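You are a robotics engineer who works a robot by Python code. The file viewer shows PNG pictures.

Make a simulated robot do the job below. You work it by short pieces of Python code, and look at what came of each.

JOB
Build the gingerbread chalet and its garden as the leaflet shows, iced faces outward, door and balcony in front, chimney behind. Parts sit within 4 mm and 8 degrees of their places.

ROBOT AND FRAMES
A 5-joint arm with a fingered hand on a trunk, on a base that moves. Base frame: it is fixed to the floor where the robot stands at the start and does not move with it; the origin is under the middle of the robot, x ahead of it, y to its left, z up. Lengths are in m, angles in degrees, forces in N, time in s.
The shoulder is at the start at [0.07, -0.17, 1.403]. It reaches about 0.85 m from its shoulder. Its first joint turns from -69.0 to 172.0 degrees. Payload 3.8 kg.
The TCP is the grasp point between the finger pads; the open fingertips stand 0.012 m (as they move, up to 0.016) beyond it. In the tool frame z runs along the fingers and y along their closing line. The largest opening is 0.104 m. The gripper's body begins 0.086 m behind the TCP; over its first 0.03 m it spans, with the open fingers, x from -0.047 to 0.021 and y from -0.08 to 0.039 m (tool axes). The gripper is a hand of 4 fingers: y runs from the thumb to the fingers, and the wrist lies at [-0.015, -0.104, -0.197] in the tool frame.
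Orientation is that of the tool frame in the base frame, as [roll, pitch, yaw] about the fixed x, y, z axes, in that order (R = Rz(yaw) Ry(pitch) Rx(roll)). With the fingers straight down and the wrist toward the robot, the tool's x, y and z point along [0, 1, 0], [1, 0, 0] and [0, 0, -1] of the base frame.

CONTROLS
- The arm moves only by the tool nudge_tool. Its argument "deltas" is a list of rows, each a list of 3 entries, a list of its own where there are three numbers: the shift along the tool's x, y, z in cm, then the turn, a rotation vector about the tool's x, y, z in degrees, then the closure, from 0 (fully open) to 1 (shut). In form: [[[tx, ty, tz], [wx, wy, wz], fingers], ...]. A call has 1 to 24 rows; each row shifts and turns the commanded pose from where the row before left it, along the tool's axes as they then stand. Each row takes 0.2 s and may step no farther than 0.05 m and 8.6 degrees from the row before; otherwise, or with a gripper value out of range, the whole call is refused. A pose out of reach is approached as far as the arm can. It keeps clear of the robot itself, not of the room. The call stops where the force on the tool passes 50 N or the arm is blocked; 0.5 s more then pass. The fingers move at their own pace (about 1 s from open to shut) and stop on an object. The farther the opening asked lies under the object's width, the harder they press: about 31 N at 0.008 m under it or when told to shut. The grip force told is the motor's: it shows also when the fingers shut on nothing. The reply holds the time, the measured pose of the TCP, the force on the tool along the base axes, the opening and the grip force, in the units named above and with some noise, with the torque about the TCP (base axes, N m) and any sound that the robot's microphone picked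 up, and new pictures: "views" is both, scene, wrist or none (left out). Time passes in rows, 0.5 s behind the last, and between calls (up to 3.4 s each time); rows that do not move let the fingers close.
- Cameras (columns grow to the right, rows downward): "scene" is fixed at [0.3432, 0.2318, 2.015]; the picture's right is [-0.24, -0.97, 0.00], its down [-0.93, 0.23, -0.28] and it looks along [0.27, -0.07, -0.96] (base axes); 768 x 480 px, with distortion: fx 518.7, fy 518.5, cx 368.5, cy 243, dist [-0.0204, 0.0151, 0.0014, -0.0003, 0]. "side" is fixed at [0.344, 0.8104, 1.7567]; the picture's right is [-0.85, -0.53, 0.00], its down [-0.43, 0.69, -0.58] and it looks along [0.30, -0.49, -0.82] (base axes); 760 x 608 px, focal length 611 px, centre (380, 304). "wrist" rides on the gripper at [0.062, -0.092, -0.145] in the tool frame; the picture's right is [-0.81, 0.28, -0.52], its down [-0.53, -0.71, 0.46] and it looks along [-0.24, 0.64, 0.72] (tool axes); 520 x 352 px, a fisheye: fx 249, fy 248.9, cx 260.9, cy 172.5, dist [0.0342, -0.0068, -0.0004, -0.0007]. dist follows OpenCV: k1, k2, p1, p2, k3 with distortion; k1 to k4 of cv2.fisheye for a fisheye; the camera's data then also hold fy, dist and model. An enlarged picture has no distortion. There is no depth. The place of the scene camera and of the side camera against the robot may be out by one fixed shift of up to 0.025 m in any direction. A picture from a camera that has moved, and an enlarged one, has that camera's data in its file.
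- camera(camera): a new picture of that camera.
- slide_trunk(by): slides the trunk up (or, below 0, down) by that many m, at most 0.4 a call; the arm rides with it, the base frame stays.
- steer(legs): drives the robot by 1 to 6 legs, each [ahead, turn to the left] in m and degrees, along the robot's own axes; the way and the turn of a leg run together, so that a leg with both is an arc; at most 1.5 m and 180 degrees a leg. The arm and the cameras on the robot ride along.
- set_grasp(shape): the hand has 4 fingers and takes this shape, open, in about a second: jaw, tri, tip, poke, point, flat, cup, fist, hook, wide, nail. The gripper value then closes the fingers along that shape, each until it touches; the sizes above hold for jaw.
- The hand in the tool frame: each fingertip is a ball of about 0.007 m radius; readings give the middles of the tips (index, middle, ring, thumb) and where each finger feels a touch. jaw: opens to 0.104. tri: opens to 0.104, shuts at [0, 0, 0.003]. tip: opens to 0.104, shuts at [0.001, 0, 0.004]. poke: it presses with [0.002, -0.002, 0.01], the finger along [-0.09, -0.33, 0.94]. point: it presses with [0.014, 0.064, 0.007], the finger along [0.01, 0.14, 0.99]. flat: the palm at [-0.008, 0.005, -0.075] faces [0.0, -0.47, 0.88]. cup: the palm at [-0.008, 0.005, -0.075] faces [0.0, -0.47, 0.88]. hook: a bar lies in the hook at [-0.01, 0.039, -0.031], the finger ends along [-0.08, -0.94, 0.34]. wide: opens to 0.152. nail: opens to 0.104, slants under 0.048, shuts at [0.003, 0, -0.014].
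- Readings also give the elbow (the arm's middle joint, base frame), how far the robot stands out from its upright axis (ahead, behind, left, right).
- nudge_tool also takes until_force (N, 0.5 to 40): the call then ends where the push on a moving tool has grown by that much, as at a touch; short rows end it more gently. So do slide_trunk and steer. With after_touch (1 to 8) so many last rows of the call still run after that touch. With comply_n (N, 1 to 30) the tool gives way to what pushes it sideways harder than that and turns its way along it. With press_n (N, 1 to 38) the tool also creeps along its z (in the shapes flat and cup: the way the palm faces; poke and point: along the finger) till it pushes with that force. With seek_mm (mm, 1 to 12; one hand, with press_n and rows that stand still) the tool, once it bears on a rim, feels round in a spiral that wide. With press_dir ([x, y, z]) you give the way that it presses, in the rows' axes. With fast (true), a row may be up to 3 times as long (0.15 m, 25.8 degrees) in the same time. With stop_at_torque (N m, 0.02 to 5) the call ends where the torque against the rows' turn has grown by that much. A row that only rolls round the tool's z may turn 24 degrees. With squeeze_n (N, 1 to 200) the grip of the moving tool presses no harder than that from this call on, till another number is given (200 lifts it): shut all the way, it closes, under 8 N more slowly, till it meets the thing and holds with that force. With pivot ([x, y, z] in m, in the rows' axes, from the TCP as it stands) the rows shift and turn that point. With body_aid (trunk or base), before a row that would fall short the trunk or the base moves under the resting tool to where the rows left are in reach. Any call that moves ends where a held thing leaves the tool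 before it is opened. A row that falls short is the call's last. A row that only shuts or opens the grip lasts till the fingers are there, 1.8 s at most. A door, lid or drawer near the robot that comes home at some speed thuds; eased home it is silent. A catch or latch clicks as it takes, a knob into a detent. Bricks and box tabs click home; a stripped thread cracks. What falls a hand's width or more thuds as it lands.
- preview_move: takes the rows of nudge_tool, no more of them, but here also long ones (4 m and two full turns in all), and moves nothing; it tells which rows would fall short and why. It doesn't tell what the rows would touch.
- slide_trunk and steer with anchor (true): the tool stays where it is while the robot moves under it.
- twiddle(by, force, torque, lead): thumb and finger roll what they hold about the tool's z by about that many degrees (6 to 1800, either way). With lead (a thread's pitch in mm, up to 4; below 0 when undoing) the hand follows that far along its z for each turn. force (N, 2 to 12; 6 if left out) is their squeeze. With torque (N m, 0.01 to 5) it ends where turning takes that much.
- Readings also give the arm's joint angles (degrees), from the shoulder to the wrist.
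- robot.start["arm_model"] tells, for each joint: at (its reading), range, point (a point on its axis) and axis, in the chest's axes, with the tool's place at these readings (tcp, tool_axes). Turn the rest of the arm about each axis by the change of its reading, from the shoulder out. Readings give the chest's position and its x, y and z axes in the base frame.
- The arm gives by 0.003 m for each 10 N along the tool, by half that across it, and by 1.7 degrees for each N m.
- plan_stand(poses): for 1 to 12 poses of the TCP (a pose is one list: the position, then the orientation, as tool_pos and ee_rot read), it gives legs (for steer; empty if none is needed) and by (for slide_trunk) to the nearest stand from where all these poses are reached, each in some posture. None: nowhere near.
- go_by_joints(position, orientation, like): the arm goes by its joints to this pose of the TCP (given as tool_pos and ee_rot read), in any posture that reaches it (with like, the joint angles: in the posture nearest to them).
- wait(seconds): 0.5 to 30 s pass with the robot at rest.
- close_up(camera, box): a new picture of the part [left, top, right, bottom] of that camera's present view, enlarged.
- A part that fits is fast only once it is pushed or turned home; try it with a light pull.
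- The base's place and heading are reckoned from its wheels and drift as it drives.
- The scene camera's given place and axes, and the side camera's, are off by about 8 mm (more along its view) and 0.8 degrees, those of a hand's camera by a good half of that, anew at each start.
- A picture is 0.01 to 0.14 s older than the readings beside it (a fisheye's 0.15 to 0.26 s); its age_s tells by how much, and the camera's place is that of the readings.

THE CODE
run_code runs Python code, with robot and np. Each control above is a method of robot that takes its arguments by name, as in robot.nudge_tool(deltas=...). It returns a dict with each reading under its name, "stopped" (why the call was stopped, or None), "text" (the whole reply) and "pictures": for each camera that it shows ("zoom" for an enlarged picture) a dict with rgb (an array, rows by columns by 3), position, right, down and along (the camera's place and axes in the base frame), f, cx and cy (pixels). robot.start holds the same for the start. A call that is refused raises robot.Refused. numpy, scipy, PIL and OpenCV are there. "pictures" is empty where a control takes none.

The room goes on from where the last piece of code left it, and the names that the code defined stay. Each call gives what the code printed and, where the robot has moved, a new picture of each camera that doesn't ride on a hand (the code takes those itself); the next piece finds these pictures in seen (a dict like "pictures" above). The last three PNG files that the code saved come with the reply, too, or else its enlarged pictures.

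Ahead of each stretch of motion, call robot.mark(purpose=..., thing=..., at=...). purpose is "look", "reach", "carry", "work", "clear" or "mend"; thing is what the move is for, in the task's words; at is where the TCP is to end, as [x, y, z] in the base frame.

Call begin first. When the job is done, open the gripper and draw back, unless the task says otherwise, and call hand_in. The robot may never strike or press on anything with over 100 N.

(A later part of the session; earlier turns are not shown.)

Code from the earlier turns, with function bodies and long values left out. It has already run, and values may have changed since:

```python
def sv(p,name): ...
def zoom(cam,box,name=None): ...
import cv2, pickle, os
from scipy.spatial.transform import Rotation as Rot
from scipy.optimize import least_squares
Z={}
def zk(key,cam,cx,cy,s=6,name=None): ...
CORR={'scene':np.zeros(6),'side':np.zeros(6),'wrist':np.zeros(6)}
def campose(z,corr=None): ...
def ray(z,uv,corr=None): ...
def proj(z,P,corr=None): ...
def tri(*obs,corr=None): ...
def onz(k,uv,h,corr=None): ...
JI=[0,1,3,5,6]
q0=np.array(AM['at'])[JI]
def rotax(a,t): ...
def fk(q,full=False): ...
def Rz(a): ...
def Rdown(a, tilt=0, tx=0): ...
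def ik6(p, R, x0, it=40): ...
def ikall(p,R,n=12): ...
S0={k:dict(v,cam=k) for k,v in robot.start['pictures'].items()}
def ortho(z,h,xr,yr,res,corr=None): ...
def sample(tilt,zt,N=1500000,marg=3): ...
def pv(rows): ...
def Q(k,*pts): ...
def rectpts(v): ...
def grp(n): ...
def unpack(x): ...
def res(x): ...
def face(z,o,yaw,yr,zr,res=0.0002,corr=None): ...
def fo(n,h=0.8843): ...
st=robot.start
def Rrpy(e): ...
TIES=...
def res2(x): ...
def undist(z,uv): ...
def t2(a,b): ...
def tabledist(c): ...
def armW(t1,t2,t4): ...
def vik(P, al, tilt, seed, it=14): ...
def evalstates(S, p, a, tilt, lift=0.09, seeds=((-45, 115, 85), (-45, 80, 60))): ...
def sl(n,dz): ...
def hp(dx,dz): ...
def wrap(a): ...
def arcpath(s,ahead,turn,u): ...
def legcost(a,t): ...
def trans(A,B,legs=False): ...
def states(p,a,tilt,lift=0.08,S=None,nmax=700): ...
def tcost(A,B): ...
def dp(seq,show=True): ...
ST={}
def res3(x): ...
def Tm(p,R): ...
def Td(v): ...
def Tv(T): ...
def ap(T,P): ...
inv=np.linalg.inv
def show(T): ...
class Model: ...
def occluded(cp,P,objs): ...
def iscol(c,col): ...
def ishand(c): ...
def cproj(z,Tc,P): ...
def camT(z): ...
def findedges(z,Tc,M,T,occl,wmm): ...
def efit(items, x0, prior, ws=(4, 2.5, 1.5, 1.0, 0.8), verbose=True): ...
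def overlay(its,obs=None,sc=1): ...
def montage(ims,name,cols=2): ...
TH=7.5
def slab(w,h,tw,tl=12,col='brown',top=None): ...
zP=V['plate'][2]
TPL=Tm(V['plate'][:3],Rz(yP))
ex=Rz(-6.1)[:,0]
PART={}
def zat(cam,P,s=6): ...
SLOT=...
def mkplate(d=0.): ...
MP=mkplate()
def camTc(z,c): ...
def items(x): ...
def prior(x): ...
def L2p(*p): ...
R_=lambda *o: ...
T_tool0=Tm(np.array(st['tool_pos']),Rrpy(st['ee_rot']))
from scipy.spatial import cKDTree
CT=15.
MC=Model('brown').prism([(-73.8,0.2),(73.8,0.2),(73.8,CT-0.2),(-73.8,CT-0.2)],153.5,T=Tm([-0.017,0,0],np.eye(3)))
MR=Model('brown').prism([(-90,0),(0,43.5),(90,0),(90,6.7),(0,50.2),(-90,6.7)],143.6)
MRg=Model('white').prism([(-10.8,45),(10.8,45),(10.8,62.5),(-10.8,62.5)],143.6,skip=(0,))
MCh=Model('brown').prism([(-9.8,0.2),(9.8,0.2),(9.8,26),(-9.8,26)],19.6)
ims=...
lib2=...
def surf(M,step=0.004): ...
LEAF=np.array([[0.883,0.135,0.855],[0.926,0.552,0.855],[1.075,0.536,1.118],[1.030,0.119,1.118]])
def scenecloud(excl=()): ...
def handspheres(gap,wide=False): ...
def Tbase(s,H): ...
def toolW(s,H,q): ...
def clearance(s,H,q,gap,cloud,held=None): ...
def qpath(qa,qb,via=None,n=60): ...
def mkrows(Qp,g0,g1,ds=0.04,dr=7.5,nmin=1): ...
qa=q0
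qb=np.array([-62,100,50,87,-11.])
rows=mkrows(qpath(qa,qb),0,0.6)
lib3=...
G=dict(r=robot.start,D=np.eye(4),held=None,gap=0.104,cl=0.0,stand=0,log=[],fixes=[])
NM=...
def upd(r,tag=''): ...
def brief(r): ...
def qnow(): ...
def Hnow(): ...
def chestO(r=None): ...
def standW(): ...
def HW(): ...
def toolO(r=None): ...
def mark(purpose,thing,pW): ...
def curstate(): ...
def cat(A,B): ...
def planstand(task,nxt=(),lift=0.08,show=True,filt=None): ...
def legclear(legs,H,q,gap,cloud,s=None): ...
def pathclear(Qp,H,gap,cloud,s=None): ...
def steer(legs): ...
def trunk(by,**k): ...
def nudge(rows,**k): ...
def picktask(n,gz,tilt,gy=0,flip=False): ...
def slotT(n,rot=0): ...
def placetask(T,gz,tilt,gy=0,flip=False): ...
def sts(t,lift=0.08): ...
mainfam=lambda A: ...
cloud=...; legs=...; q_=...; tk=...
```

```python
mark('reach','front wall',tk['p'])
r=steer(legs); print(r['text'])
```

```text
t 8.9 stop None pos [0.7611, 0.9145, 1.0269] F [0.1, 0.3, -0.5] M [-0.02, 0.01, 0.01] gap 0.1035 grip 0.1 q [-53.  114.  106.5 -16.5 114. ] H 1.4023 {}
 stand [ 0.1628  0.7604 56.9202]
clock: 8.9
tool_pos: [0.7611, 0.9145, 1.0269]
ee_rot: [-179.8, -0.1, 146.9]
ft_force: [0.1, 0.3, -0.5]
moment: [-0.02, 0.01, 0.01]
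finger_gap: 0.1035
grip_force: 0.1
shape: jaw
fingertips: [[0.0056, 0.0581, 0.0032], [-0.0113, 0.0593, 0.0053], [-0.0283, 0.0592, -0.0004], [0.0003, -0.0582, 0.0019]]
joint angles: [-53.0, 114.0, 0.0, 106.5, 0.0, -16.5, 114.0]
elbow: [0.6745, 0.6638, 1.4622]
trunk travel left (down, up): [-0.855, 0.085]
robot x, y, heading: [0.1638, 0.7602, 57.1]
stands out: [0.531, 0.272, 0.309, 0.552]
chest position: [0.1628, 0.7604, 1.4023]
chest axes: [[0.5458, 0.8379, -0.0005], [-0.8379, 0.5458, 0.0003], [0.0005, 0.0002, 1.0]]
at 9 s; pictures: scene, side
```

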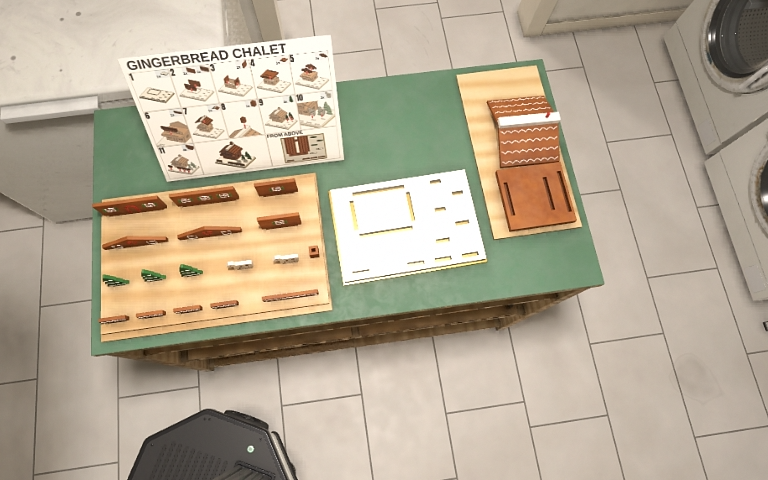

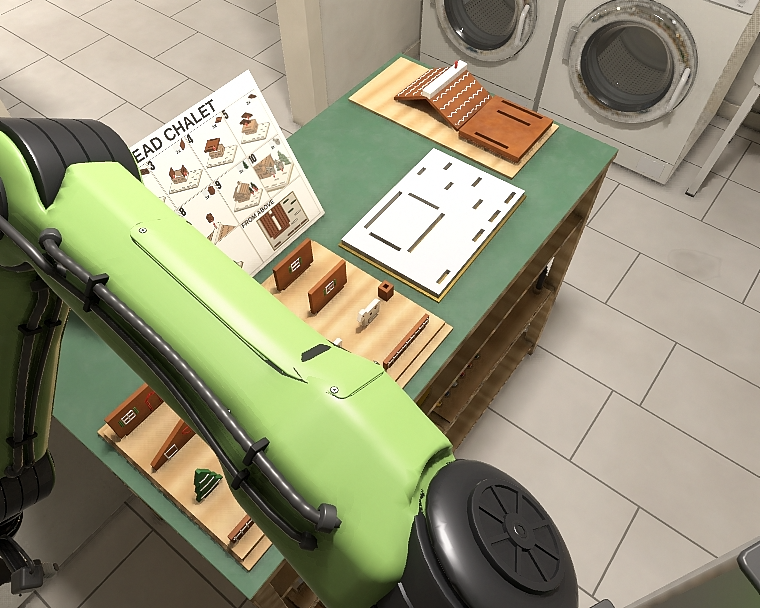

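```python
BM={}
for nm,a,b in [('fr',(443.5,199),(334,100)),('fl1',(232.5,251),(268,240)),('fl2',(215.5,261),(266,255)),('l',(104,467),(345,438)),('r1',(640,318),(491,65)),('r2',(651,337),(506,69))]:
    P,e=tri(('b1',a),('b2',b)); BM[nm]=P; print(nm,P,e)
zb=np.mean([p[2] for p in BM.values()])
for nm,b in [('led',(650,173)),('rr',(677,154)),('rl1',(537,552)),('rl2',(556,557))]: BM[nm]=onz('b2',b,zb); print(nm,BM[nm])
z=zk('b3','scene',215,440,4,'a.png')
print({k:proj(z,ap(Tbase(standW(),0),p))[0].round(0).tolist() for k,p in BM.items()})
w=robot.camera(camera='wrist')['pictures']['wrist']; sv(w,'b.png'); print({a:b for a,b in w.items() if a!='rgb'})
w['cam']='wrist'; p_,R_=campose(w,{'wrist':np.zeros(6)}); print(show(inv(toolO())@Tm(p_,R_))); print(show(inv(chestO()@Tm(*fk(qnow())))@Tm(p_,R_))); print(show(NM))
```

```text
fr [ 0.2209 -0.0975  0.2496] 0.0004377954103656965
fl1 [0.224  0.0775 0.2477] 0.0008699814072972151
fl2 [0.2201 0.0927 0.2476] 0.0008604418491084501
l [0.0965 0.2171 0.2498] 0.0009257026284074434
r1 [ 0.096  -0.2219  0.2485] 0.0011784850257189445
r2 [ 0.0809 -0.2259  0.2479] 0.0007822243098545126
led [-0.0762 -0.1871  0.2485]
rr [-0.0943 -0.222   0.2485]
rl1 [-0.0802  0.2208  0.2485]
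rl2 [-0.0954  0.2161  0.2485]
{'fr': [141.0, 338.0], 'fl1': [37.0, 570.0], 'fl2': [33.0, 593.0], 'l': [108.0, 830.0], 'r1': [353.0, 234.0], 'r2': [373.0, 236.0], 'led': [537.0, 353.0], 'rr': [576.0, 316.0], 'rl1': [327.0, 923.0], 'rl2': [349.0, 924.0]}
{'position': array([0.6593, 0.8718, 1.1732]), 'right': array([ 0.8301, -0.2119,  0.5157]), 'down': array([ 0.0555, -0.8889, -0.4547]), 'along': array([ 0.5547,  0.4061, -0.7262]), 'f': 249.0, 'cx': 260.9, 'cy': 172.5, 'fy': 248.9, 'dist': array([ 0.0342, -0.0068, -0.0004, -0.0007]), 'model': 'fisheye', 'age_s': 0.196}
p [  62.2  -91.9 -145.9] mm rpy [ 32.24  31.2  161.32]
p [  61.5  -89.8 -145.3] mm rpy [ 32.08  31.06 161.25]
p [  61.3  -91.  -145. ] mm rpy [ 32.11  31.04 161.16]
at 9 s; pictures: a.png, b.png
```

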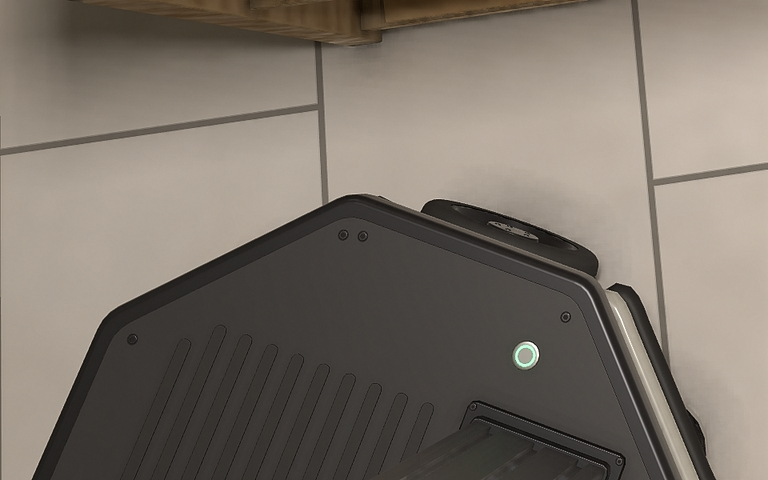

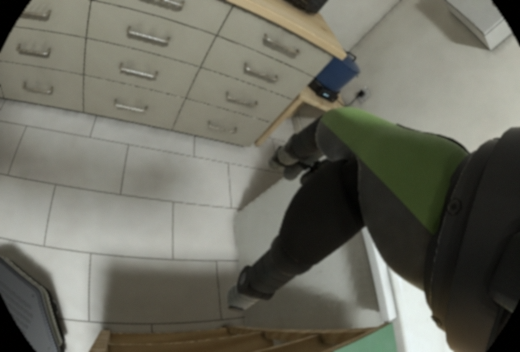

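```python
NM[:3,3]=[0.0618,-0.0916,-0.1453]
BM={'fr':(0.2195,-0.0952),'fl1':(0.2235,0.080),'fl2':(0.2195,0.0952),'l':(0.0955,0.2195),'r1':(0.0955,-0.2195),'r2':(0.0805,-0.2235),'led':(-0.0767,-0.1847),'rr':(-0.0955,-0.2195)}
def basefix(z,obs):
    f=lambda s:np.concatenate([proj(z,ap(Tbase(s,0),[*BM[k],zb]))[0]-uv for k,uv in obs.items()])
    so=least_squares(f,standW()); s=so.x; print('base',s,'res',so.fun.round(1))
    c=chestO(); G['D']=Tbase(s,0)@inv(Tbase([c[0,3],c[1,3],np.degrees(np.arctan2(c[1,0],c[0,0]))],0)); print('D',show(G['D']))
basefix(Z['b3'],{'fr':(132,339),'r1':(343,235),'r2':(362.5,236),'led':(525.5,355),'rr':(565.5,317)})
def solveq(Tt,seed,s=None):
    s=standW() if s is None else s; L=inv(Tbase(s,0))@Tt; x,e=ik6(L[:3,3],L[:3,:3],np.r_[seed,1.35]); assert e<1e-4,('ik',x,e); return x[:5],x[5]
def taskT(t): return Tm(t['p'],Rdown(t['a'],t['tilt']))
q1,H1=solveq(taskT(tk),q_); print(q1,H1,HW())
Qp=qpath(qnow(),q1); print([round(toolW(standW(),0,q)[2,3],3) for q in Qp[::6]])
for dH in (0.035,0.045,0.06): print(dH,pathclear(Qp,H1+dH,0.05,cloud))
```

```text
base [ 0.1667  0.768  56.8155] res [-0.4 -0.1 -0.4 -0.3 -0.4  0.1  0.9 -0.6  0.2  0.8]
D p [2.5 7.9 0. ] mm rpy [ 0.   0.  -0.1]
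[-58.7093  81.6562  78.7572 -17.3103 140.0084] 1.3984902542562427 1.4023
[np.float64(-0.374), np.float64(-0.384), np.float64(-0.393), np.float64(-0.404), np.float64(-0.415), np.float64(-0.426), np.float64(-0.437), np.float64(-0.449), np.float64(-0.461), np.float64(-0.472)]
0.035 (np.float64(0.026), 'hand-wfront')
0.045 (np.float64(0.033), 'hand-wfront')
0.06 (np.float64(0.044), 'hand-wfront')
at 9 s; pictures: none, as the robot has not moved
```

```python
mark('reach','front wall',tk['p'])
trunk(H1+0.04-HW())
r=nudge(mkrows(qpath(qnow(),q1),0,0.66))
def wraw():
    w=robot.camera(camera='wrist')['pictures']['wrist']; w['cam']='wrist'; return w
def givenT(w): p_,R_=campose(w,{'wrist':np.zeros(6)}); return Tm(p_,R_)
w=wraw(); print(r['fingertips'], show(inv(toolO())@givenT(w)), show(inv(chestO()@Tm(*fk(qnow())))@givenT(w)))
Tc=G['D']@camT(w)
its=[(w,Tc,p['M'],p['T'],[]) for n,p in PART.items() if p['kind'] in('wall','gable','tree','side')]
montage(overlay(its,sc=2),'a.png')
```

```text
t 10.0 stop None pos [0.7613, 0.9138, 1.0635] F [0.7, 0.2, 1.1] M [0.0, 0.01, 0.01] gap 0.1035 grip 0.1 q [-52.9 113.8 106.6 -16.6 113.8] H 1.4389 {}
 t 12.4 stop None pos [0.862, 0.623, 0.9577] F [-0.6, -0.8, -0.4] M [0.0, 0.02, -0.03] gap 0.0352 grip 0.1 q [-58.8  81.7  78.7 -17.2 140. ] H 1.4392 {"joints allow a turn about the tool's z of": [0.0, 0.0]}
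[[0.0066, 0.0242, 0.004], [-0.0112, 0.0252, 0.0035], [-0.0273, 0.0245, -0.0002], [0.0002, -0.0258, 0.0029]] p [  61.5  -92.8 -144. ] mm rpy [ 32.2   31.18 161.25] p [  61.6  -92.4 -144.2] mm rpy [ 32.22  31.11 161.36]
at 12 s; pictures: scene, side, a.png
```

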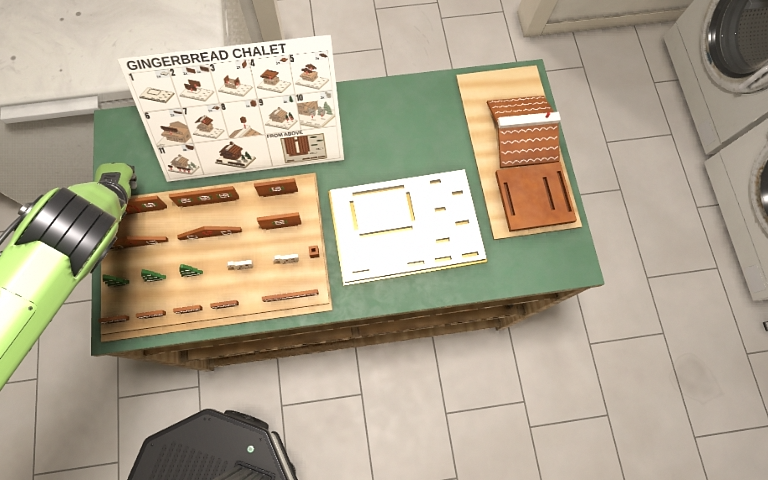

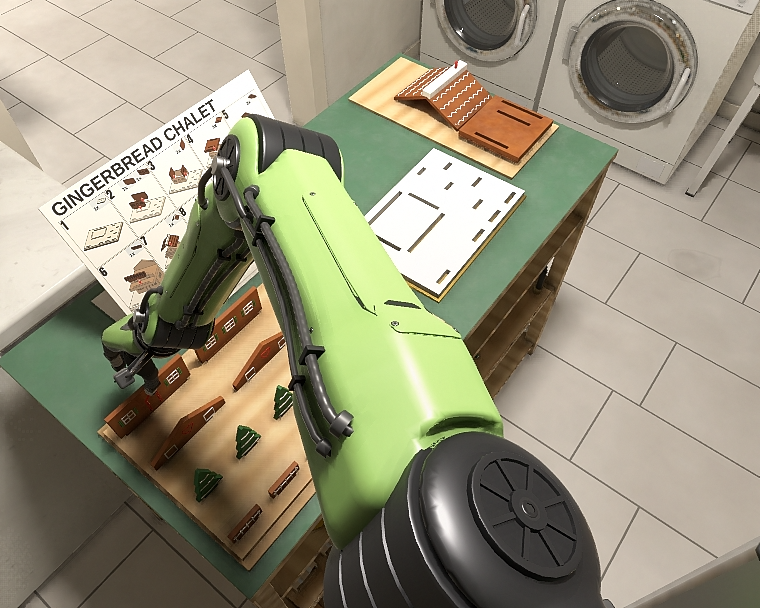

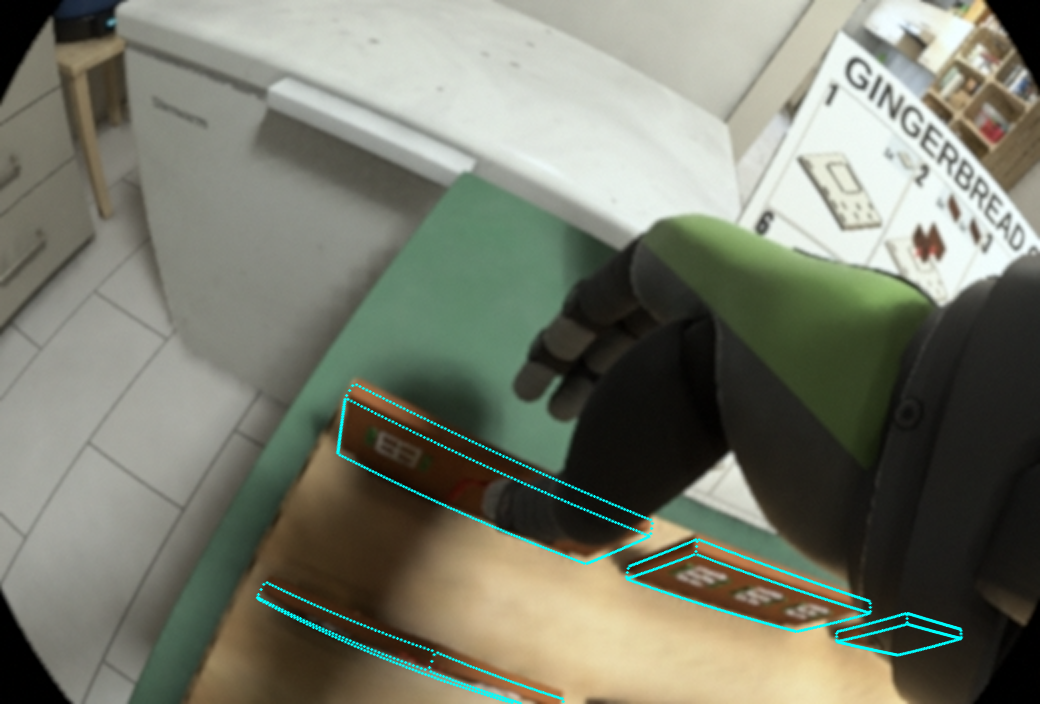

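```python
lib4=r'''
def wzoom(w,Tc,P,half=48):
    uv=cproj(w,Tc,np.atleast_2d(P)).mean(0); x=np.clip(uv[0],half,520-half); y=np.clip(uv[1],half,352-half)
    z=zoom('wrist',[round(x-half),round(y-half),round(x+half),round(y+half)]); z['cam']='wrist'; return z
def statics(center=None,rad=0.3,excl=()):
    o=[('plate',MP,TPL)]+[(n,p['M'],p['T']) for n,p in PART.items() if p['where']!='hand' and n not in excl]
    if PART['roof']['where']!='hand' and 'roof' not in excl: o.append(('ridge',MRg,PART['roof']['T']))
    return [a for a in o if center is None or np.linalg.norm(a[2][:2,3]-center[:2])<rad+(0.12 if a[0]=='plate' else 0)]
def handmask(z,Tc,Ttool,P,grow=0.002):
    hs=handspheres(G['r']['finger_gap'])[:-4]; C=ap(Ttool,hs[:,:3])-Tc[:3,3]; v=P-Tc[:3,3]; L=np.linalg.norm(v,axis=1); v=v/L[:,None]
    t=v@C.T; d2=(C*C).sum(1)[None]-t*t; return ((d2<(hs[:,3]+grow)[None]**2)&(t>0)&(t<L[:,None])).any(1)
def toolfromcam(Tc): return Tc@inv(Td(CORR['wrist']))@inv(NM)
'''
exec(lib4)
Tc0=G['D']@camT(w)
Tw=PART['wfront']['T']
zs=[wzoom(w,Tc0,ap(Tw,[0,0.04,0.03])),wzoom(w,Tc0,ap(Tw,[0,-0.03,0.03])),wzoom(w,Tc0,ap(PART['wback']['T'],[0,0.02,0.03])),wzoom(w,Tc0,ap(PART['g1']['T'],[0,0.03,0.03]))]
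sx=statics(Tw[:3,3],0.25)
for pics in ([w],zs):
    it=lambda x:[(z,Tc0@Td(x),M,T,[(a,b) for m,a,b in sx if m!=n]) for z in pics for n,M,T in sx if n in('wfront','wback','g1')]
    x,ob,cov=efit(it,np.zeros(6),lambda x:x/[0.005,0.005,0.005,0.01,0.01,0.01],ws=(4,2.5,1.5,1)); print(x,np.sqrt(np.diag(cov)))
    print(show(toolfromcam(Tc0@Td(x))))
print('want',show(taskT(tk))); print('odo',show(G['D']@toolO()))
montage(overlay(it(x)),'a.png')
zat('side',ap(Tw,[0,0,0.08]),6); sv(Z['tmp'],'b.png'); zsd=Z['tmp']
print(proj(zsd,ap(toolfromcam(Tc0@Td(x)),G['r']['fingertips'])))
```

```text
edges wr:162/355 0.32 wr:340/396 0.44 wr:143/177 0.24
[-0.0016  0.0048 -0.0057  0.0178  0.0081  0.0007] [0.0009 0.0006 0.0004 0.0029 0.0033 0.0014]
p [860.1 629.5 959.5] mm rpy [178.85  -9.87  84.03]
  edges wr:144/183 0.36 wr:119/223 0.26 wr:23/35 0.26 wr:12/23 0.31 wr:254/351 0.15 wr:85/124 0.19
[-0.0042  0.0058 -0.0067  0.026   0.0179 -0.0011] [0.0004 0.0003 0.0002 0.0014 0.0014 0.0007]
p [859.8 630.6 960.1] mm rpy [178.19  -9.53  84.08]
want p [863.8 629.1 917.2] mm rpy [180.   -10.    83.83]
odo p [865.6 629.3 957.7] mm rpy [-179.9  -10.    83.8]
[[289.5467 268.1785]
 [347.5714 220.6959]
 [401.0749 174.4575]
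 [447.0679 364.9588]]
at 12 s; pictures: a.png, b.png
```

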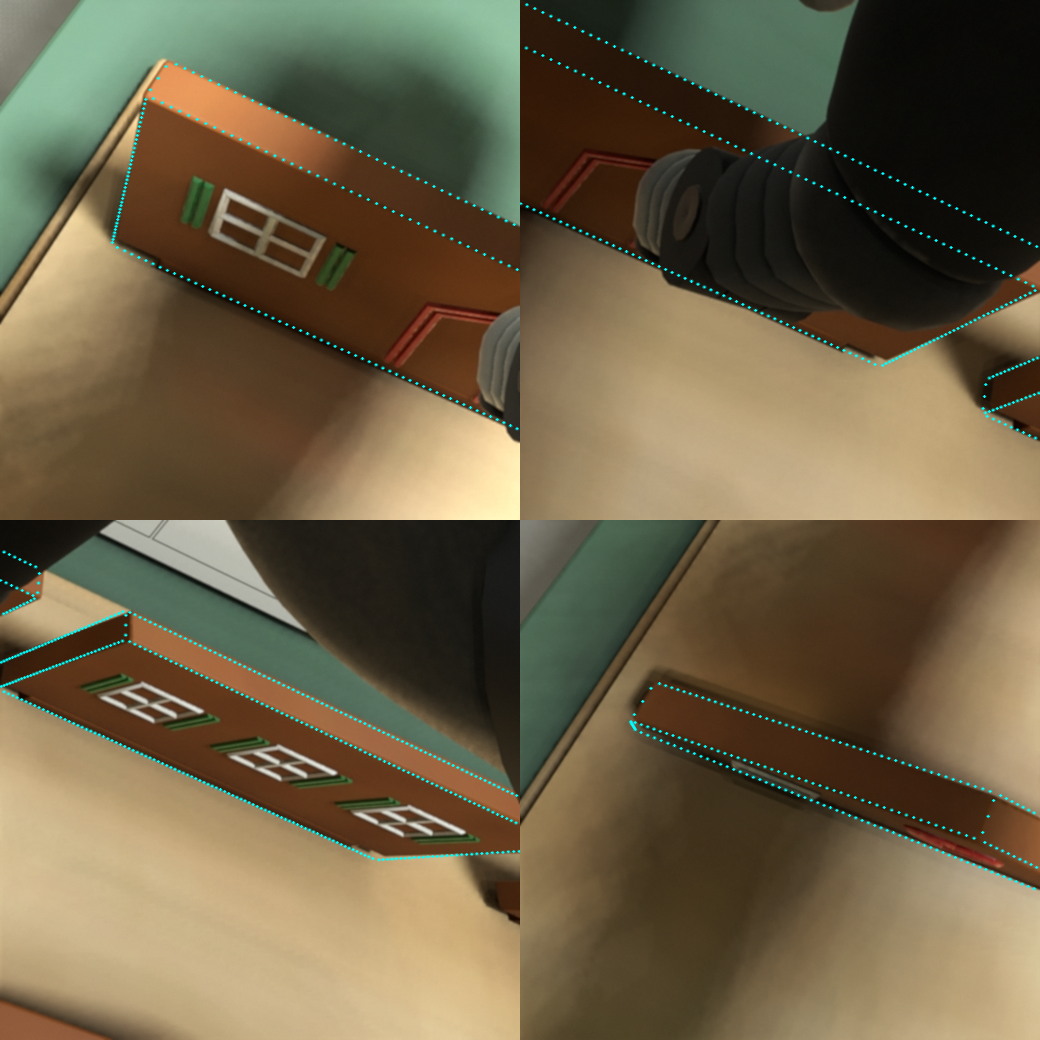

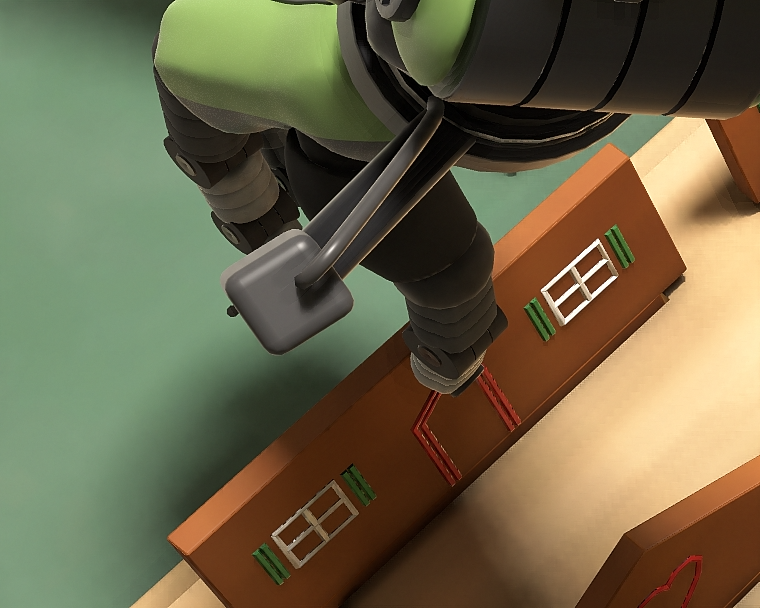

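```python
def slab(w,h,tw,tl=12,col='brown',top=None,tab=None):
    w=w/2-0.2; h=h-0.2
    poly=top if top is not None else [(-w,0.2),(w,0.2),(w,h),(-w,h)]
    poly=[poly[0],(-tw/2-1.5,0.2),(tw/2+1.5,0.2)]+list(poly[1:])
    M=Model(col).prism(poly,TH,skip=(1,))
    M.prism(tab if tab is not None else [(-tw/2,-tl),(tw/2,-tl),(tw/2,0.2),(-tw/2,0.2)],TH,edges=False); M.tw=tw; M.tl=tl; return M
TOPS={'gable':[(-69.8,0.2),(69.8,0.2),(69.8,15),(0,49.8),(-69.8,15)],
 'tree':[(-23.5,0.2),(23.5,0.2),(14,22),(18.5,22),(10,42),(13.5,42),(1.2,70),(-1.2,70),(-13.5,42),(-10,42),(-18.5,22),(-14,22)],
 'cow':[(-19,0.2),(19,0.2),(19.5,25),(27.5,23),(31,28),(26,42),(16.5,42),(12,33),(-18.5,33),(-21.5,29.5)]}
MOD={'wall':slab(140,60,120),'side':slab(90,60,70),'rail':slab(120,20,100),'fence':slab(56,22,36),'gable':slab(140,50,80,top=TOPS['gable']),'tree':slab(46,70,24,col='green',top=TOPS['tree']),'cow':slab(40,33,30,col='white',top=TOPS['cow'])}
for n,p in PART.items():
    if p['kind'] in MOD: p['M']=MOD[p['kind']]
for n,p in PART.items():
    if p['kind'] not in MOD: continue
    T0=p['T']; zs_=p['zs']; oc=[(o['M'],o['T']) for k_,o in PART.items() if k_!=n and np.linalg.norm(o['T'][:3,3]-T0[:3,3])<0.13]
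    it=lambda x:[(z,camT(z),p['M'],T0@Td(x),oc) for z in zs_]
    x,ob,cov=efit(it,np.zeros(6),lambda x:x/[0.003,0.003,0.003,1e-3,0.03,1e-2],ws=(1.5,1.0,0.8),verbose=False); Tn=T0@Td(x)
    print(n,show(Tn),(Rz(-6.15).T@(Tn[:3,3]-PART['wfront']['T'][:3,3])*1000).round(2), np.degrees(np.sqrt(cov[4,4])).round(2))
sx=statics(Tw[:3,3],0.25)
for pics in ([w],zs):
    it=lambda x:[(z,Tc0@Td(x),M,T,[(a,b) for m,a,b in sx if m!=n]) for z in pics for n,M,T in sx if n in('wfront','wback','g1')]
    x,ob,cov=efit(it,np.zeros(6),lambda x:x/[0.005,0.005,0.005,0.01,0.01,0.01],ws=(4,2.5,1.5,1)); print(x,np.sqrt(np.diag(cov)))
    print(show(toolfromcam(Tc0@Td(x))))
montage(overlay(it(x)),'a.png')
print(proj(zsd,ap(toolfromcam(Tc0@Td(x)),G['r']['fingertips']))[3],proj(zsd,ap(G['D']@toolO(),G['r']['fingertips']))[3])
```

```text
wfront p [864.  629.  871.4] mm rpy [-0.01 -0.3  -6.19] [0.22 0.01 0.2 ] 0.14
wback p [846.  464.9 871.5] mm rpy [ 0.01 -0.25 -6.14] [  -0.06 -165.08    0.28] 0.16
sideA p [828.7 305.9 871.7] mm rpy [ 0.   -0.27 -6.07] [  -0.27 -325.07    0.54] 0.15
sideB p [749.1 314.5 871.7] mm rpy [ 0.   -0.2  -6.09] [ -80.28 -325.05    0.54] 0.14
rail p [584.2 327.5 871.5] mm rpy [-0.    1.04 -6.19] [-245.66 -329.75    0.29] 0.55
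f1 p [625.1 700.2 871. ] mm rpy [ 0.    0.34 -6.3 ] [-244.95   45.19   -0.19] 0.55
f2 p [616.6 622.7 871.4] mm rpy [ 0.    0.29 -6.18] [-245.11  -32.82    0.21] 0.5
f3 p [608.1 545.1 871.4] mm rpy [ 0.    0.19 -6.2 ] [-245.22 -110.88    0.21] 0.46
f4 p [599.6 467.6 871.6] mm rpy [-0.    0.16 -6.19] [-245.33 -188.84    0.46] 0.53
g1 p [784.1 637.6 870.2] mm rpy [ 0.01  0.27 -6.14] [-80.18  -0.01  -1.  ] 0.16
g2 p [766.1 473.6 870.4] mm rpy [ 0.01  0.19 -6.17] [ -80.4  -165.07   -0.8 ] 0.15
t1 p [703.5 686.7 872.1] mm rpy [-0.01  0.46 -6.17] [-165.55   40.14    0.89] 0.17
t2 p [694.7 607.2 872.5] mm rpy [-0.    0.42 -6.15] [-165.73  -39.87    1.36] 0.18
t3 p [686.2 527.5 872.4] mm rpy [ 0.    0.39 -6.3 ] [-165.72 -119.97    1.19] 0.18
cow1 p [674.3 413.  872.3] mm rpy [-0.   -0.36 -6.2 ] [-165.19 -235.08    1.15] 0.7
cow2 p [663.5 314.  872.8] mm rpy [-0.   -0.54 -6.32] [-165.32 -334.72    1.59] 0.84
  edges wr:132/272 0.19 wr:254/313 0.24 wr:77/105 0.10
[ 0.0005  0.0004 -0.0034 -0.0051 -0.0041 -0.0011] [0.001  0.0008 0.0005 0.0042 0.0042 0.0015]
p [861.4 629.3 958.5] mm rpy [-179.63   -9.94   83.76]
  edges wr:97/129 0.12 wr:87/169 0.06 wr:20/28 0.29 wr:16/26 0.07 wr:181/266 0.05 wr:43/63 0.16
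[-0.0015  0.0012 -0.0038  0.0014  0.0027 -0.002 ] [0.0004 0.0004 0.0002 0.002  0.0018 0.0007]
p [861.4 630.2 958.6] mm rpy [179.86  -9.73  83.8 ]
[444.3361 362.3646] [434.9824 352.9663]
at 12 s; pictures: a.png
```

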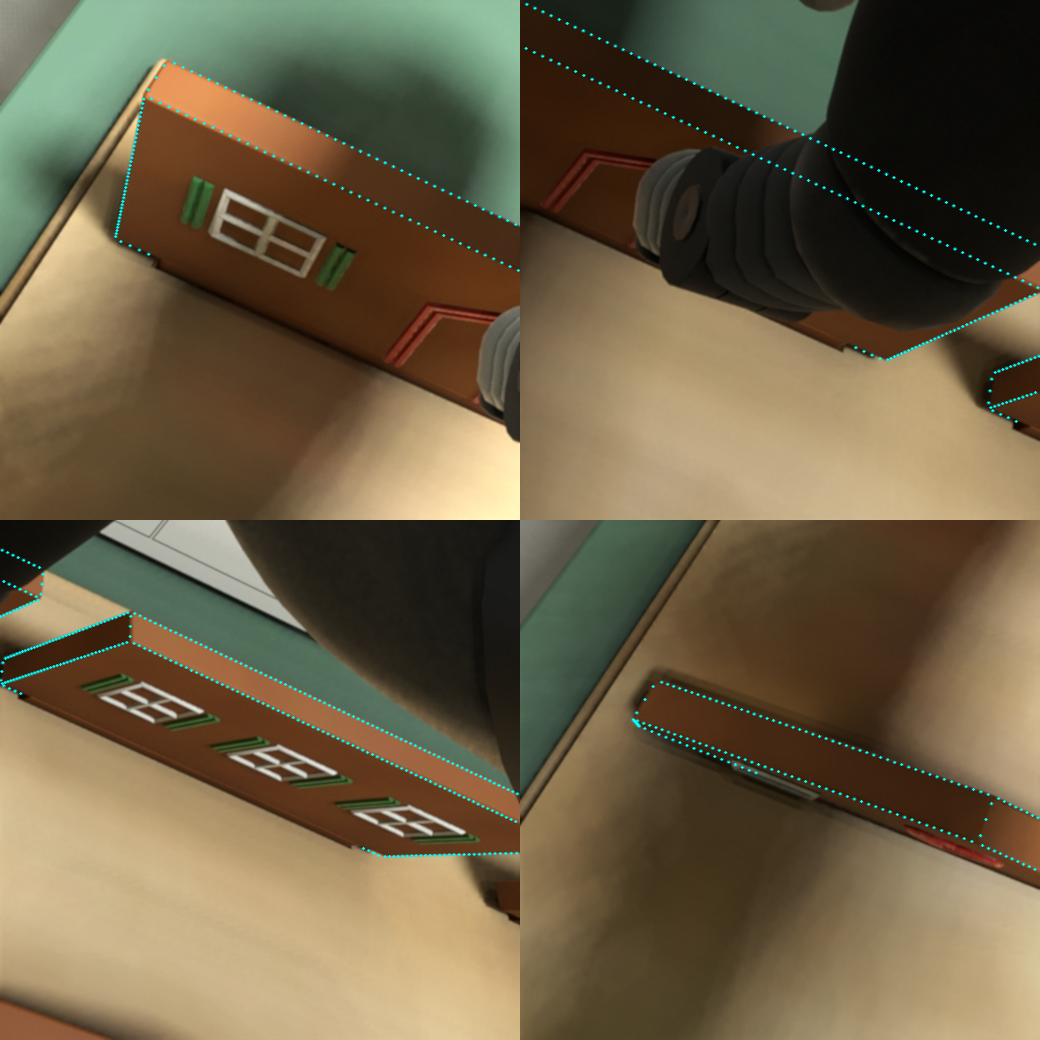

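```python
for n,p in PART.items():
    if p['kind'] not in MOD: continue
    T0=Tm(p['T'][:3,3],Rz(-6.16)); zs_=p['zs']; oc=[(o['M'],o['T']) for k_,o in PART.items() if k_!=n and np.linalg.norm(o['T'][:3,3]-T0[:3,3])<0.13]
    it=lambda x:[(z,camT(z),p['M'],T0@Td(x),oc) for z in zs_]
    x_,ob,cov=efit(it,np.zeros(6),lambda x:x/[0.003,0.003,0.003,1e-4,1e-4,1e-4],ws=(1.5,1.0,0.8),verbose=False); p['T']=T0@Td(x_); p['T0']=p['T'].copy()
lib5=r'''
def setD(Tc,w):
    Tt=toolfromcam(Tc); To=givenT(w)@inv(NM); dR=Tt[:3,:3]@To[:3,:3].T; yaw=np.degrees(np.arctan2(dR[1,0]-dR[0,1],dR[0,0]+dR[1,1]))
    G['D']=Tm(Tt[:3,3]-Rz(yaw)@To[:3,3],Rz(yaw)); G['Tt']=G['D']@To
    G['fixes'].append(dict(stand=G['stand'],given=givenT(w),Tc=Tc,r=dict(G['log'][-1][1])))
    print('  tool',show(Tt),'| D',(G['D'][:3,3]*1000).round(1),round(yaw,2),'tilt res',np.degrees(Rot.from_matrix(Rz(-yaw)@dR).as_rotvec()[:2]).round(2))
def relplan(Tcur,Tdes):
    # arm joints and trunk step that take the tool from Tcur to Tdes (world)
    qa=qnow(); L=Tm(*fk(qa))@inv(Tcur)@Tdes; x,e=ik6(L[:3,3]+[0,0,1.2],L[:3,:3],np.r_[qa,1.2]); assert e<1e-4,('ik',x,e)
    return x[:5],x[5]-1.2
'''
exec(lib5)
setD(Tc0@Td(x),w); G['fixes'][-1]['pics']=zs
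tk=picktask('wfront',0.046,10)
q1,dz=relplan(G['Tt'],taskT(tk)); print(q1-qnow(),dz); rows=mkrows(qpath(qnow(),q1),0,0.66); print(rows)
mark('reach','front wall',tk['p'])
nudge(rows); r=trunk(dz,until_force=4)
w=wraw(); print(show(G['D']@givenT(w)@inv(NM)),'want',show(taskT(tk)))
```

```text
tool p [861.4 630.2 958.6] mm rpy [179.86  -9.73  83.8 ] | D [-0.5  8.6  2. ] -0.07 tilt res [-0.17 -0.11]
[ 0.0406  0.0948 -0.5891  0.6747  0.0837] -0.042544106917062674
[[[-0.0641, 0.2472, -0.1193], [0.0183, 0.1079, -0.0569], 0.66]]
 t 12.8 stop None pos [0.8649, 0.622, 0.9581] F [0.5, -0.8, -0.4] M [0.02, 0.0, 0.03] gap 0.0352 grip 0.1 q [-58.9  81.9  78.3 -16.9 140.2] H 1.4392 {"joints allow a turn about the tool's z of": [0.0, 0.0]}
 t 15.9 stop None pos [0.8629, 0.6213, 0.9173] F [0.4, 0.6, 0.5] M [0.03, 0.01, -0.02] gap 0.0352 grip 0.0 q [-59.1  82.   78.2 -16.8 140.4] H 1.3981 {}
p [862.9 628.5 918. ] mm rpy [-179.99   -9.69   83.74] want p [863.8 629.1 917.2] mm rpy [180.   -10.    83.84]
at 16 s; pictures: scene, side
```

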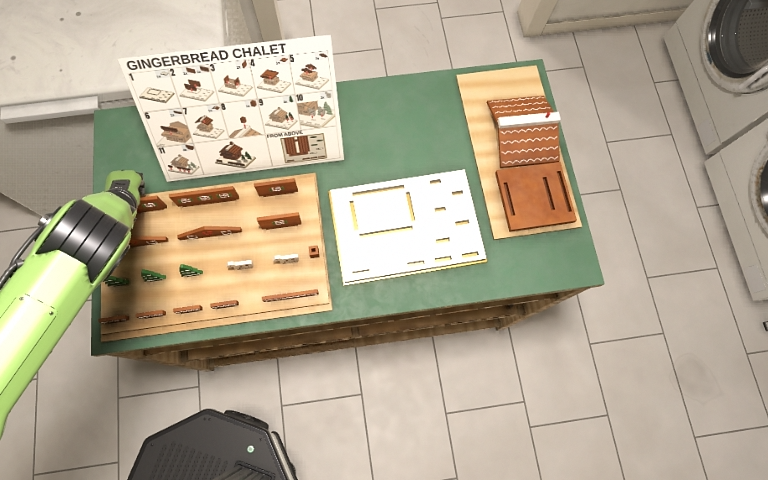

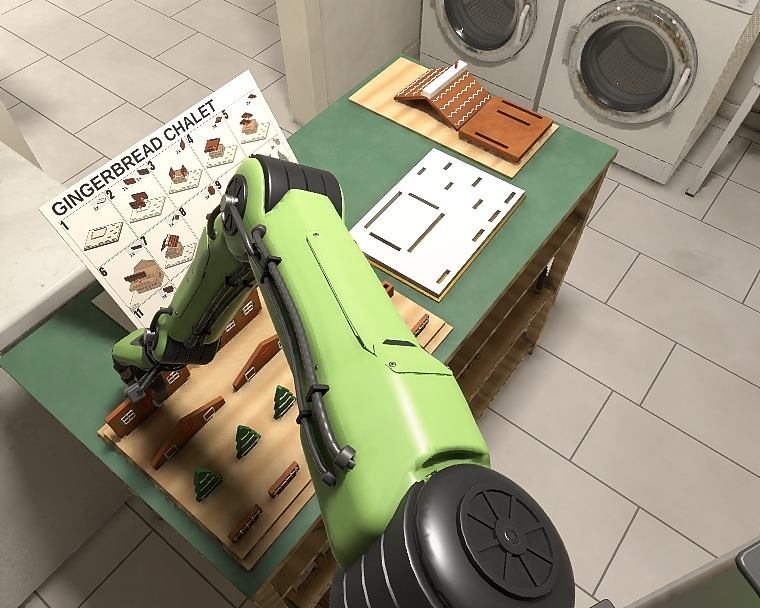

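```python
def wfix(pts,use=None,ws=(4,2.5,1.5,1),rad=0.25,img='a.png',sig=(0.005,0.006),half=48,raw=False,excl=()):
    w=wraw(); Tc0=G['D']@camT(w); zs=[wzoom(w,Tc0,P,half) for P in pts]+([w] if raw else [])
    sx=statics(np.mean(pts,0),rad,excl); hd=[(G['held'][0],toolfromcam(Tc0)@G['held'][1])] if G['held'] else []
    Tt=toolfromcam(Tc0); X=inv(Tt)@Tc0
    cam=lambda x: Tm(Tt[:3,3]+x[:3],Rot.from_rotvec(x[3:6]).as_matrix()@Tt[:3,:3])@X
    it=lambda x:[(z,cam(x),M,T,[(a,b) for m,a,b in sx if m!=n]+hd) for z in zs for n,M,T in sx if use is None or n in use]
    x,ob,cov=efit(it,np.zeros(6),lambda x:x/[sig[0],sig[0],0.003,sig[1],sig[1],0.01],ws=ws); print('  x',(x[:3]*1000).round(1),np.degrees(x[3:]).round(2),'sd',(np.sqrt(np.diag(cov))[:3]*1000).round(2))
    if img: montage(overlay(it(x)),img)
    return cam(x),w,zs
Tc,w,zs=wfix([ap(Tw,[0,0.045,0.03]),ap(Tw,[0,-0.03,0.03]),ap(PART['wback']['T'],[0,0.02,0.03])],use=('wfront','wback'),img=None); setD(Tc,w)
r=nudge([[[0,0,0],[0,0,0],1.0]],squeeze_n=10); print(r['text'])
w=wraw(); Tc=G['D']@camT(w)
zs=[wzoom(w,Tc,ap(Tw,[0,0.045,0.03])),wzoom(w,Tc,ap(Tw,[0,0,0.04]))]
montage(overlay([(z,Tc,MOD['wall'],Tw,[]) for z in zs]),'a.png'); zat('side',ap(Tw,[0,0,0.06]),6); sv(Z['tmp'],'b.png')
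```

```text
edges wr:104/115 0.11 wr:45/136 0.04 wr:11/17 0.34 wr:13/21 0.13 wr:82/233 0.09
  x [ 1.3 -0.1 -0.5] [-0.06  0.06  0.11] sd [0.09 0.08 0.17]
  tool p [864.2 628.4 917.6] mm rpy [-179.93   -9.62   83.84] | D [2.1 6.8 1.5] 0.04 tilt res [-0.06  0.06]
 t 17.6 stop None pos [0.8629, 0.6212, 0.9173] F [0.5, 0.1, -0.3] M [-0.03, -0.02, 0.02] gap 0.0037 grip 8.8 q [-59.1  82.   78.2 -16.8 140.3] H 1.3982 {'mean force': [0.11, -0.03, 0.3], 'touch': [[0.0059, -0.0007, 0.0051], [-0.0118, -0.0001, 0.0043], [-0.0286, 0.0005, 0.0016], [-0.0001, -0.0082, 0.0025]], "joints allow a turn about the tool's z of": [0.0, 0.0]}
clock: 17.6
tool_pos: [0.8629, 0.6212, 0.9173]
ee_rot: [-179.9, -9.9, 84.0]
ft_force: [0.5, 0.1, -0.3]
mean force: [0.11, -0.03, 0.3]
moment: [-0.03, -0.02, 0.02]
finger_gap: 0.0037
grip_force: 8.8
shape: jaw
fingertips: [[0.0055, 0.0057, 0.0042], [-0.0114, 0.0065, 0.0044], [-0.0278, 0.0061, 0.0002], [-0.0004, -0.0151, 0.003]]
touch: [[0.0059, -0.0007, 0.0051], [-0.0118, -0.0001, 0.0043], [-0.0286, 0.0005, 0.0016], [-0.0001, -0.0082, 0.0025]]
joint angles: [-59.1, 82.0, 0.0, 78.2, 0.0, -16.8, 140.3]
elbow: [0.6116, 0.5253, 1.3471]
joints allow a turn about the tool's z of: [0.0, 0.0]
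trunk travel left (down, up): [-0.849, 0.091]
robot x, y, heading: [0.1638, 0.7602, 57.1]
stands out: [0.29, 0.272, 0.309, 0.721]
chest position: [0.1646, 0.7609, 1.3982]
chest axes: [[0.5459, 0.8379, -0.0001], [-0.8379, 0.5459, 0.0004], [0.0004, -0.0002, 1.0]]
at 18 s; pictures: scene, side, a.png, b.png
```

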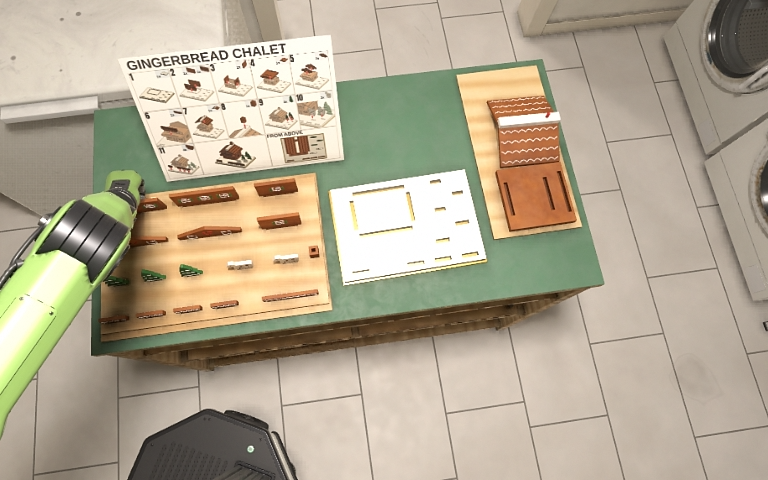

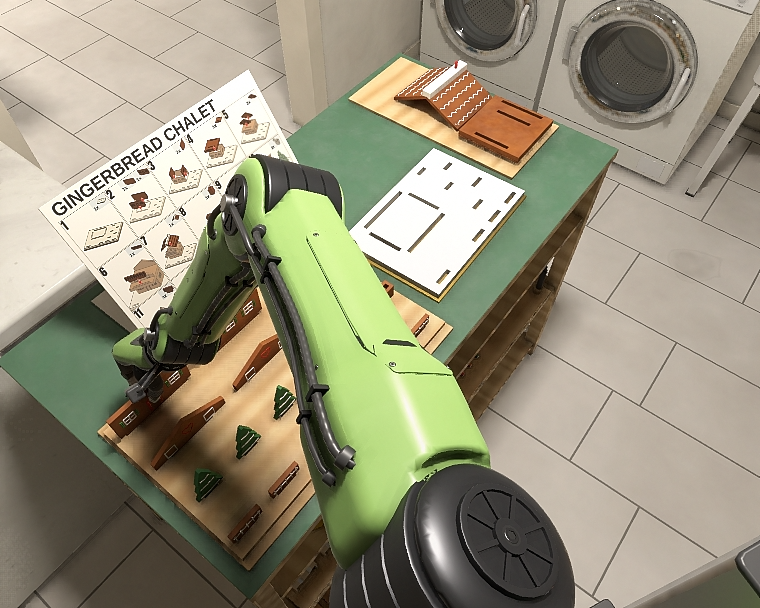

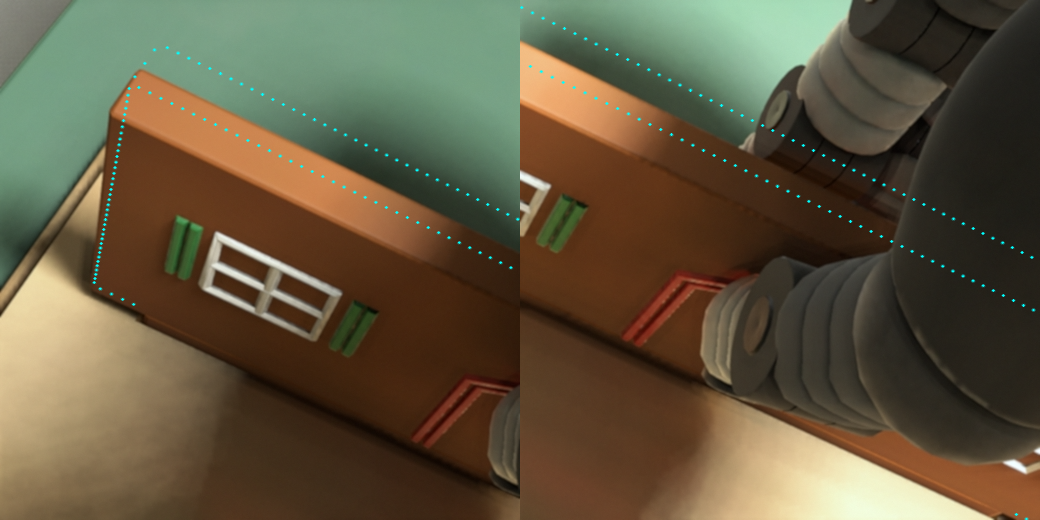

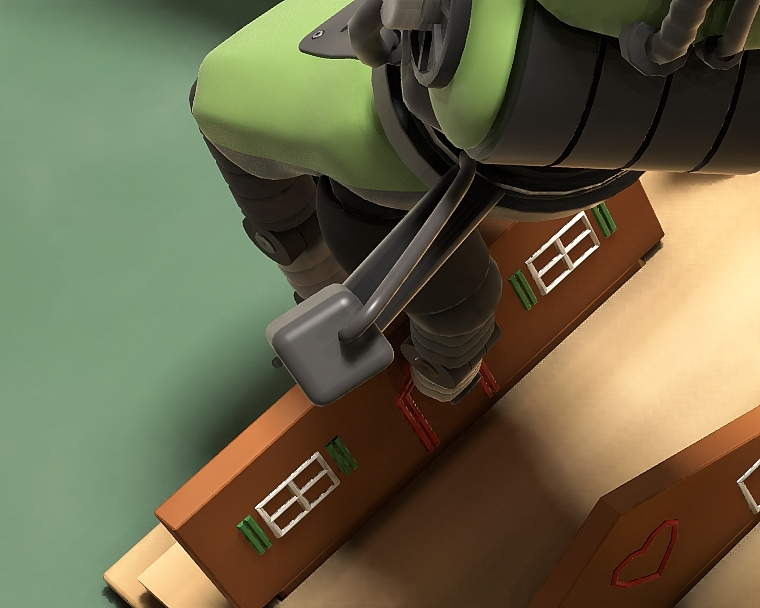

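```python
def partfit(T0,M,pics,sig=(0.004,0.08),ws=(5,3,2,1.2,0.8),occl=(),piv=(0,0,0)):
    Pv=Tm(np.array(piv,float),np.eye(3))
    it=lambda x:[(z,Tc_,M,T0@Pv@Td(x)@inv(Pv),list(occl)) for z,Tc_ in pics]
    x,ob,cov=efit(it,np.zeros(6),lambda x:x/[sig[0],sig[0],sig[0],sig[1],sig[1],sig[1]],ws=ws); return T0@Pv@Td(x)@inv(Pv),it(x),np.sqrt(np.diag(cov))
zsd=Z['tmp']
T1,its,sd_=partfit(Tw@Td(np.r_[0,0,0,0,-0.07,0]),MOD['wall'],[(z,Tc) for z in zs]+[(zsd,camT(zsd))]); print(show(inv(Tw)@T1),sd_)
print(show(inv(toolfromcam(Tc))@T1))
montage(overlay(its),'a.png',3)
```

```text
edges wr:103/117 0.06 wr:33/96 0.13 si:86/228 0.25
p [-0.7  0.1  0.4] mm rpy [ 0.05 -4.08  0.07] [0.0002 0.0001 0.0004 0.0041 0.0039 0.0026]
p [-6.9 -1.2 45.5] mm rpy [170.36   4.03  89.3 ]
at 18 s; pictures: none, as the robot has not moved
```

```python
Tt=toolfromcam(Tc); mark('carry','front wall',Tt[:3,3]+[0.004,0,0.07])
q1,dz=relplan(Tt,Tm(Tt[:3,3]+0.0038*ex,Tt[:3,:3])); rows=mkrows(qpath(qnow(),q1),1,1); print(rows,dz)
nudge(rows)
w=wraw(); Tc=G['D']@camT(w); zs=[wzoom(w,Tc,ap(Tw,[0,0.045,0.03])),wzoom(w,Tc,ap(Tw,[0,0,0.04]))]; zsd=zat('side',ap(Tw,[0,0,0.04]),6)
T1,its,sd_=partfit(Tw@Td(np.r_[0,0,0,0,-0.02,0]),MOD['wall'],[(z,Tc) for z in zs]+[(zsd,camT(zsd))]); print(show(inv(Tw)@T1),sd_); print(G['r']['fingertips'])
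montage(overlay(its),'a.png',3)
```

```text
[[[0.0423, 0.3799, -0.2466], [0.0, -0.0, 0.0], 1.0]] -0.002501118663770008
 t 18.4 stop None pos [0.8666, 0.6211, 0.9167] F [-0.1, 0.1, -0.4] M [-0.03, -0.01, -0.02] gap 0.0008 grip 9.7 q [-59.6  82.9  77.8 -16.2 141.4] H 1.3965 {'touch': [[0.0078, -0.0001, 0.0051], [-0.0105, 0.0002, 0.003], [-0.0273, 0.0005, 0.0009], [0.0003, -0.0074, 0.0024]], "joints allow a turn about the tool's z of": [0.0, 0.0]}
  edges wr:101/115 0.12 wr:27/97 0.14 si:85/231 0.42
p [1.3 0.5 1.9] mm rpy [-0.87  0.4  -0.01] [0.0002 0.0001 0.0004 0.0044 0.0044 0.0034]
[[0.0078, 0.0042, 0.0058], [-0.0104, 0.007, 0.0031], [-0.0274, 0.0046, 0.001], [-0.0001, -0.0134, 0.0039]]
at 18 s; pictures: scene, side
```

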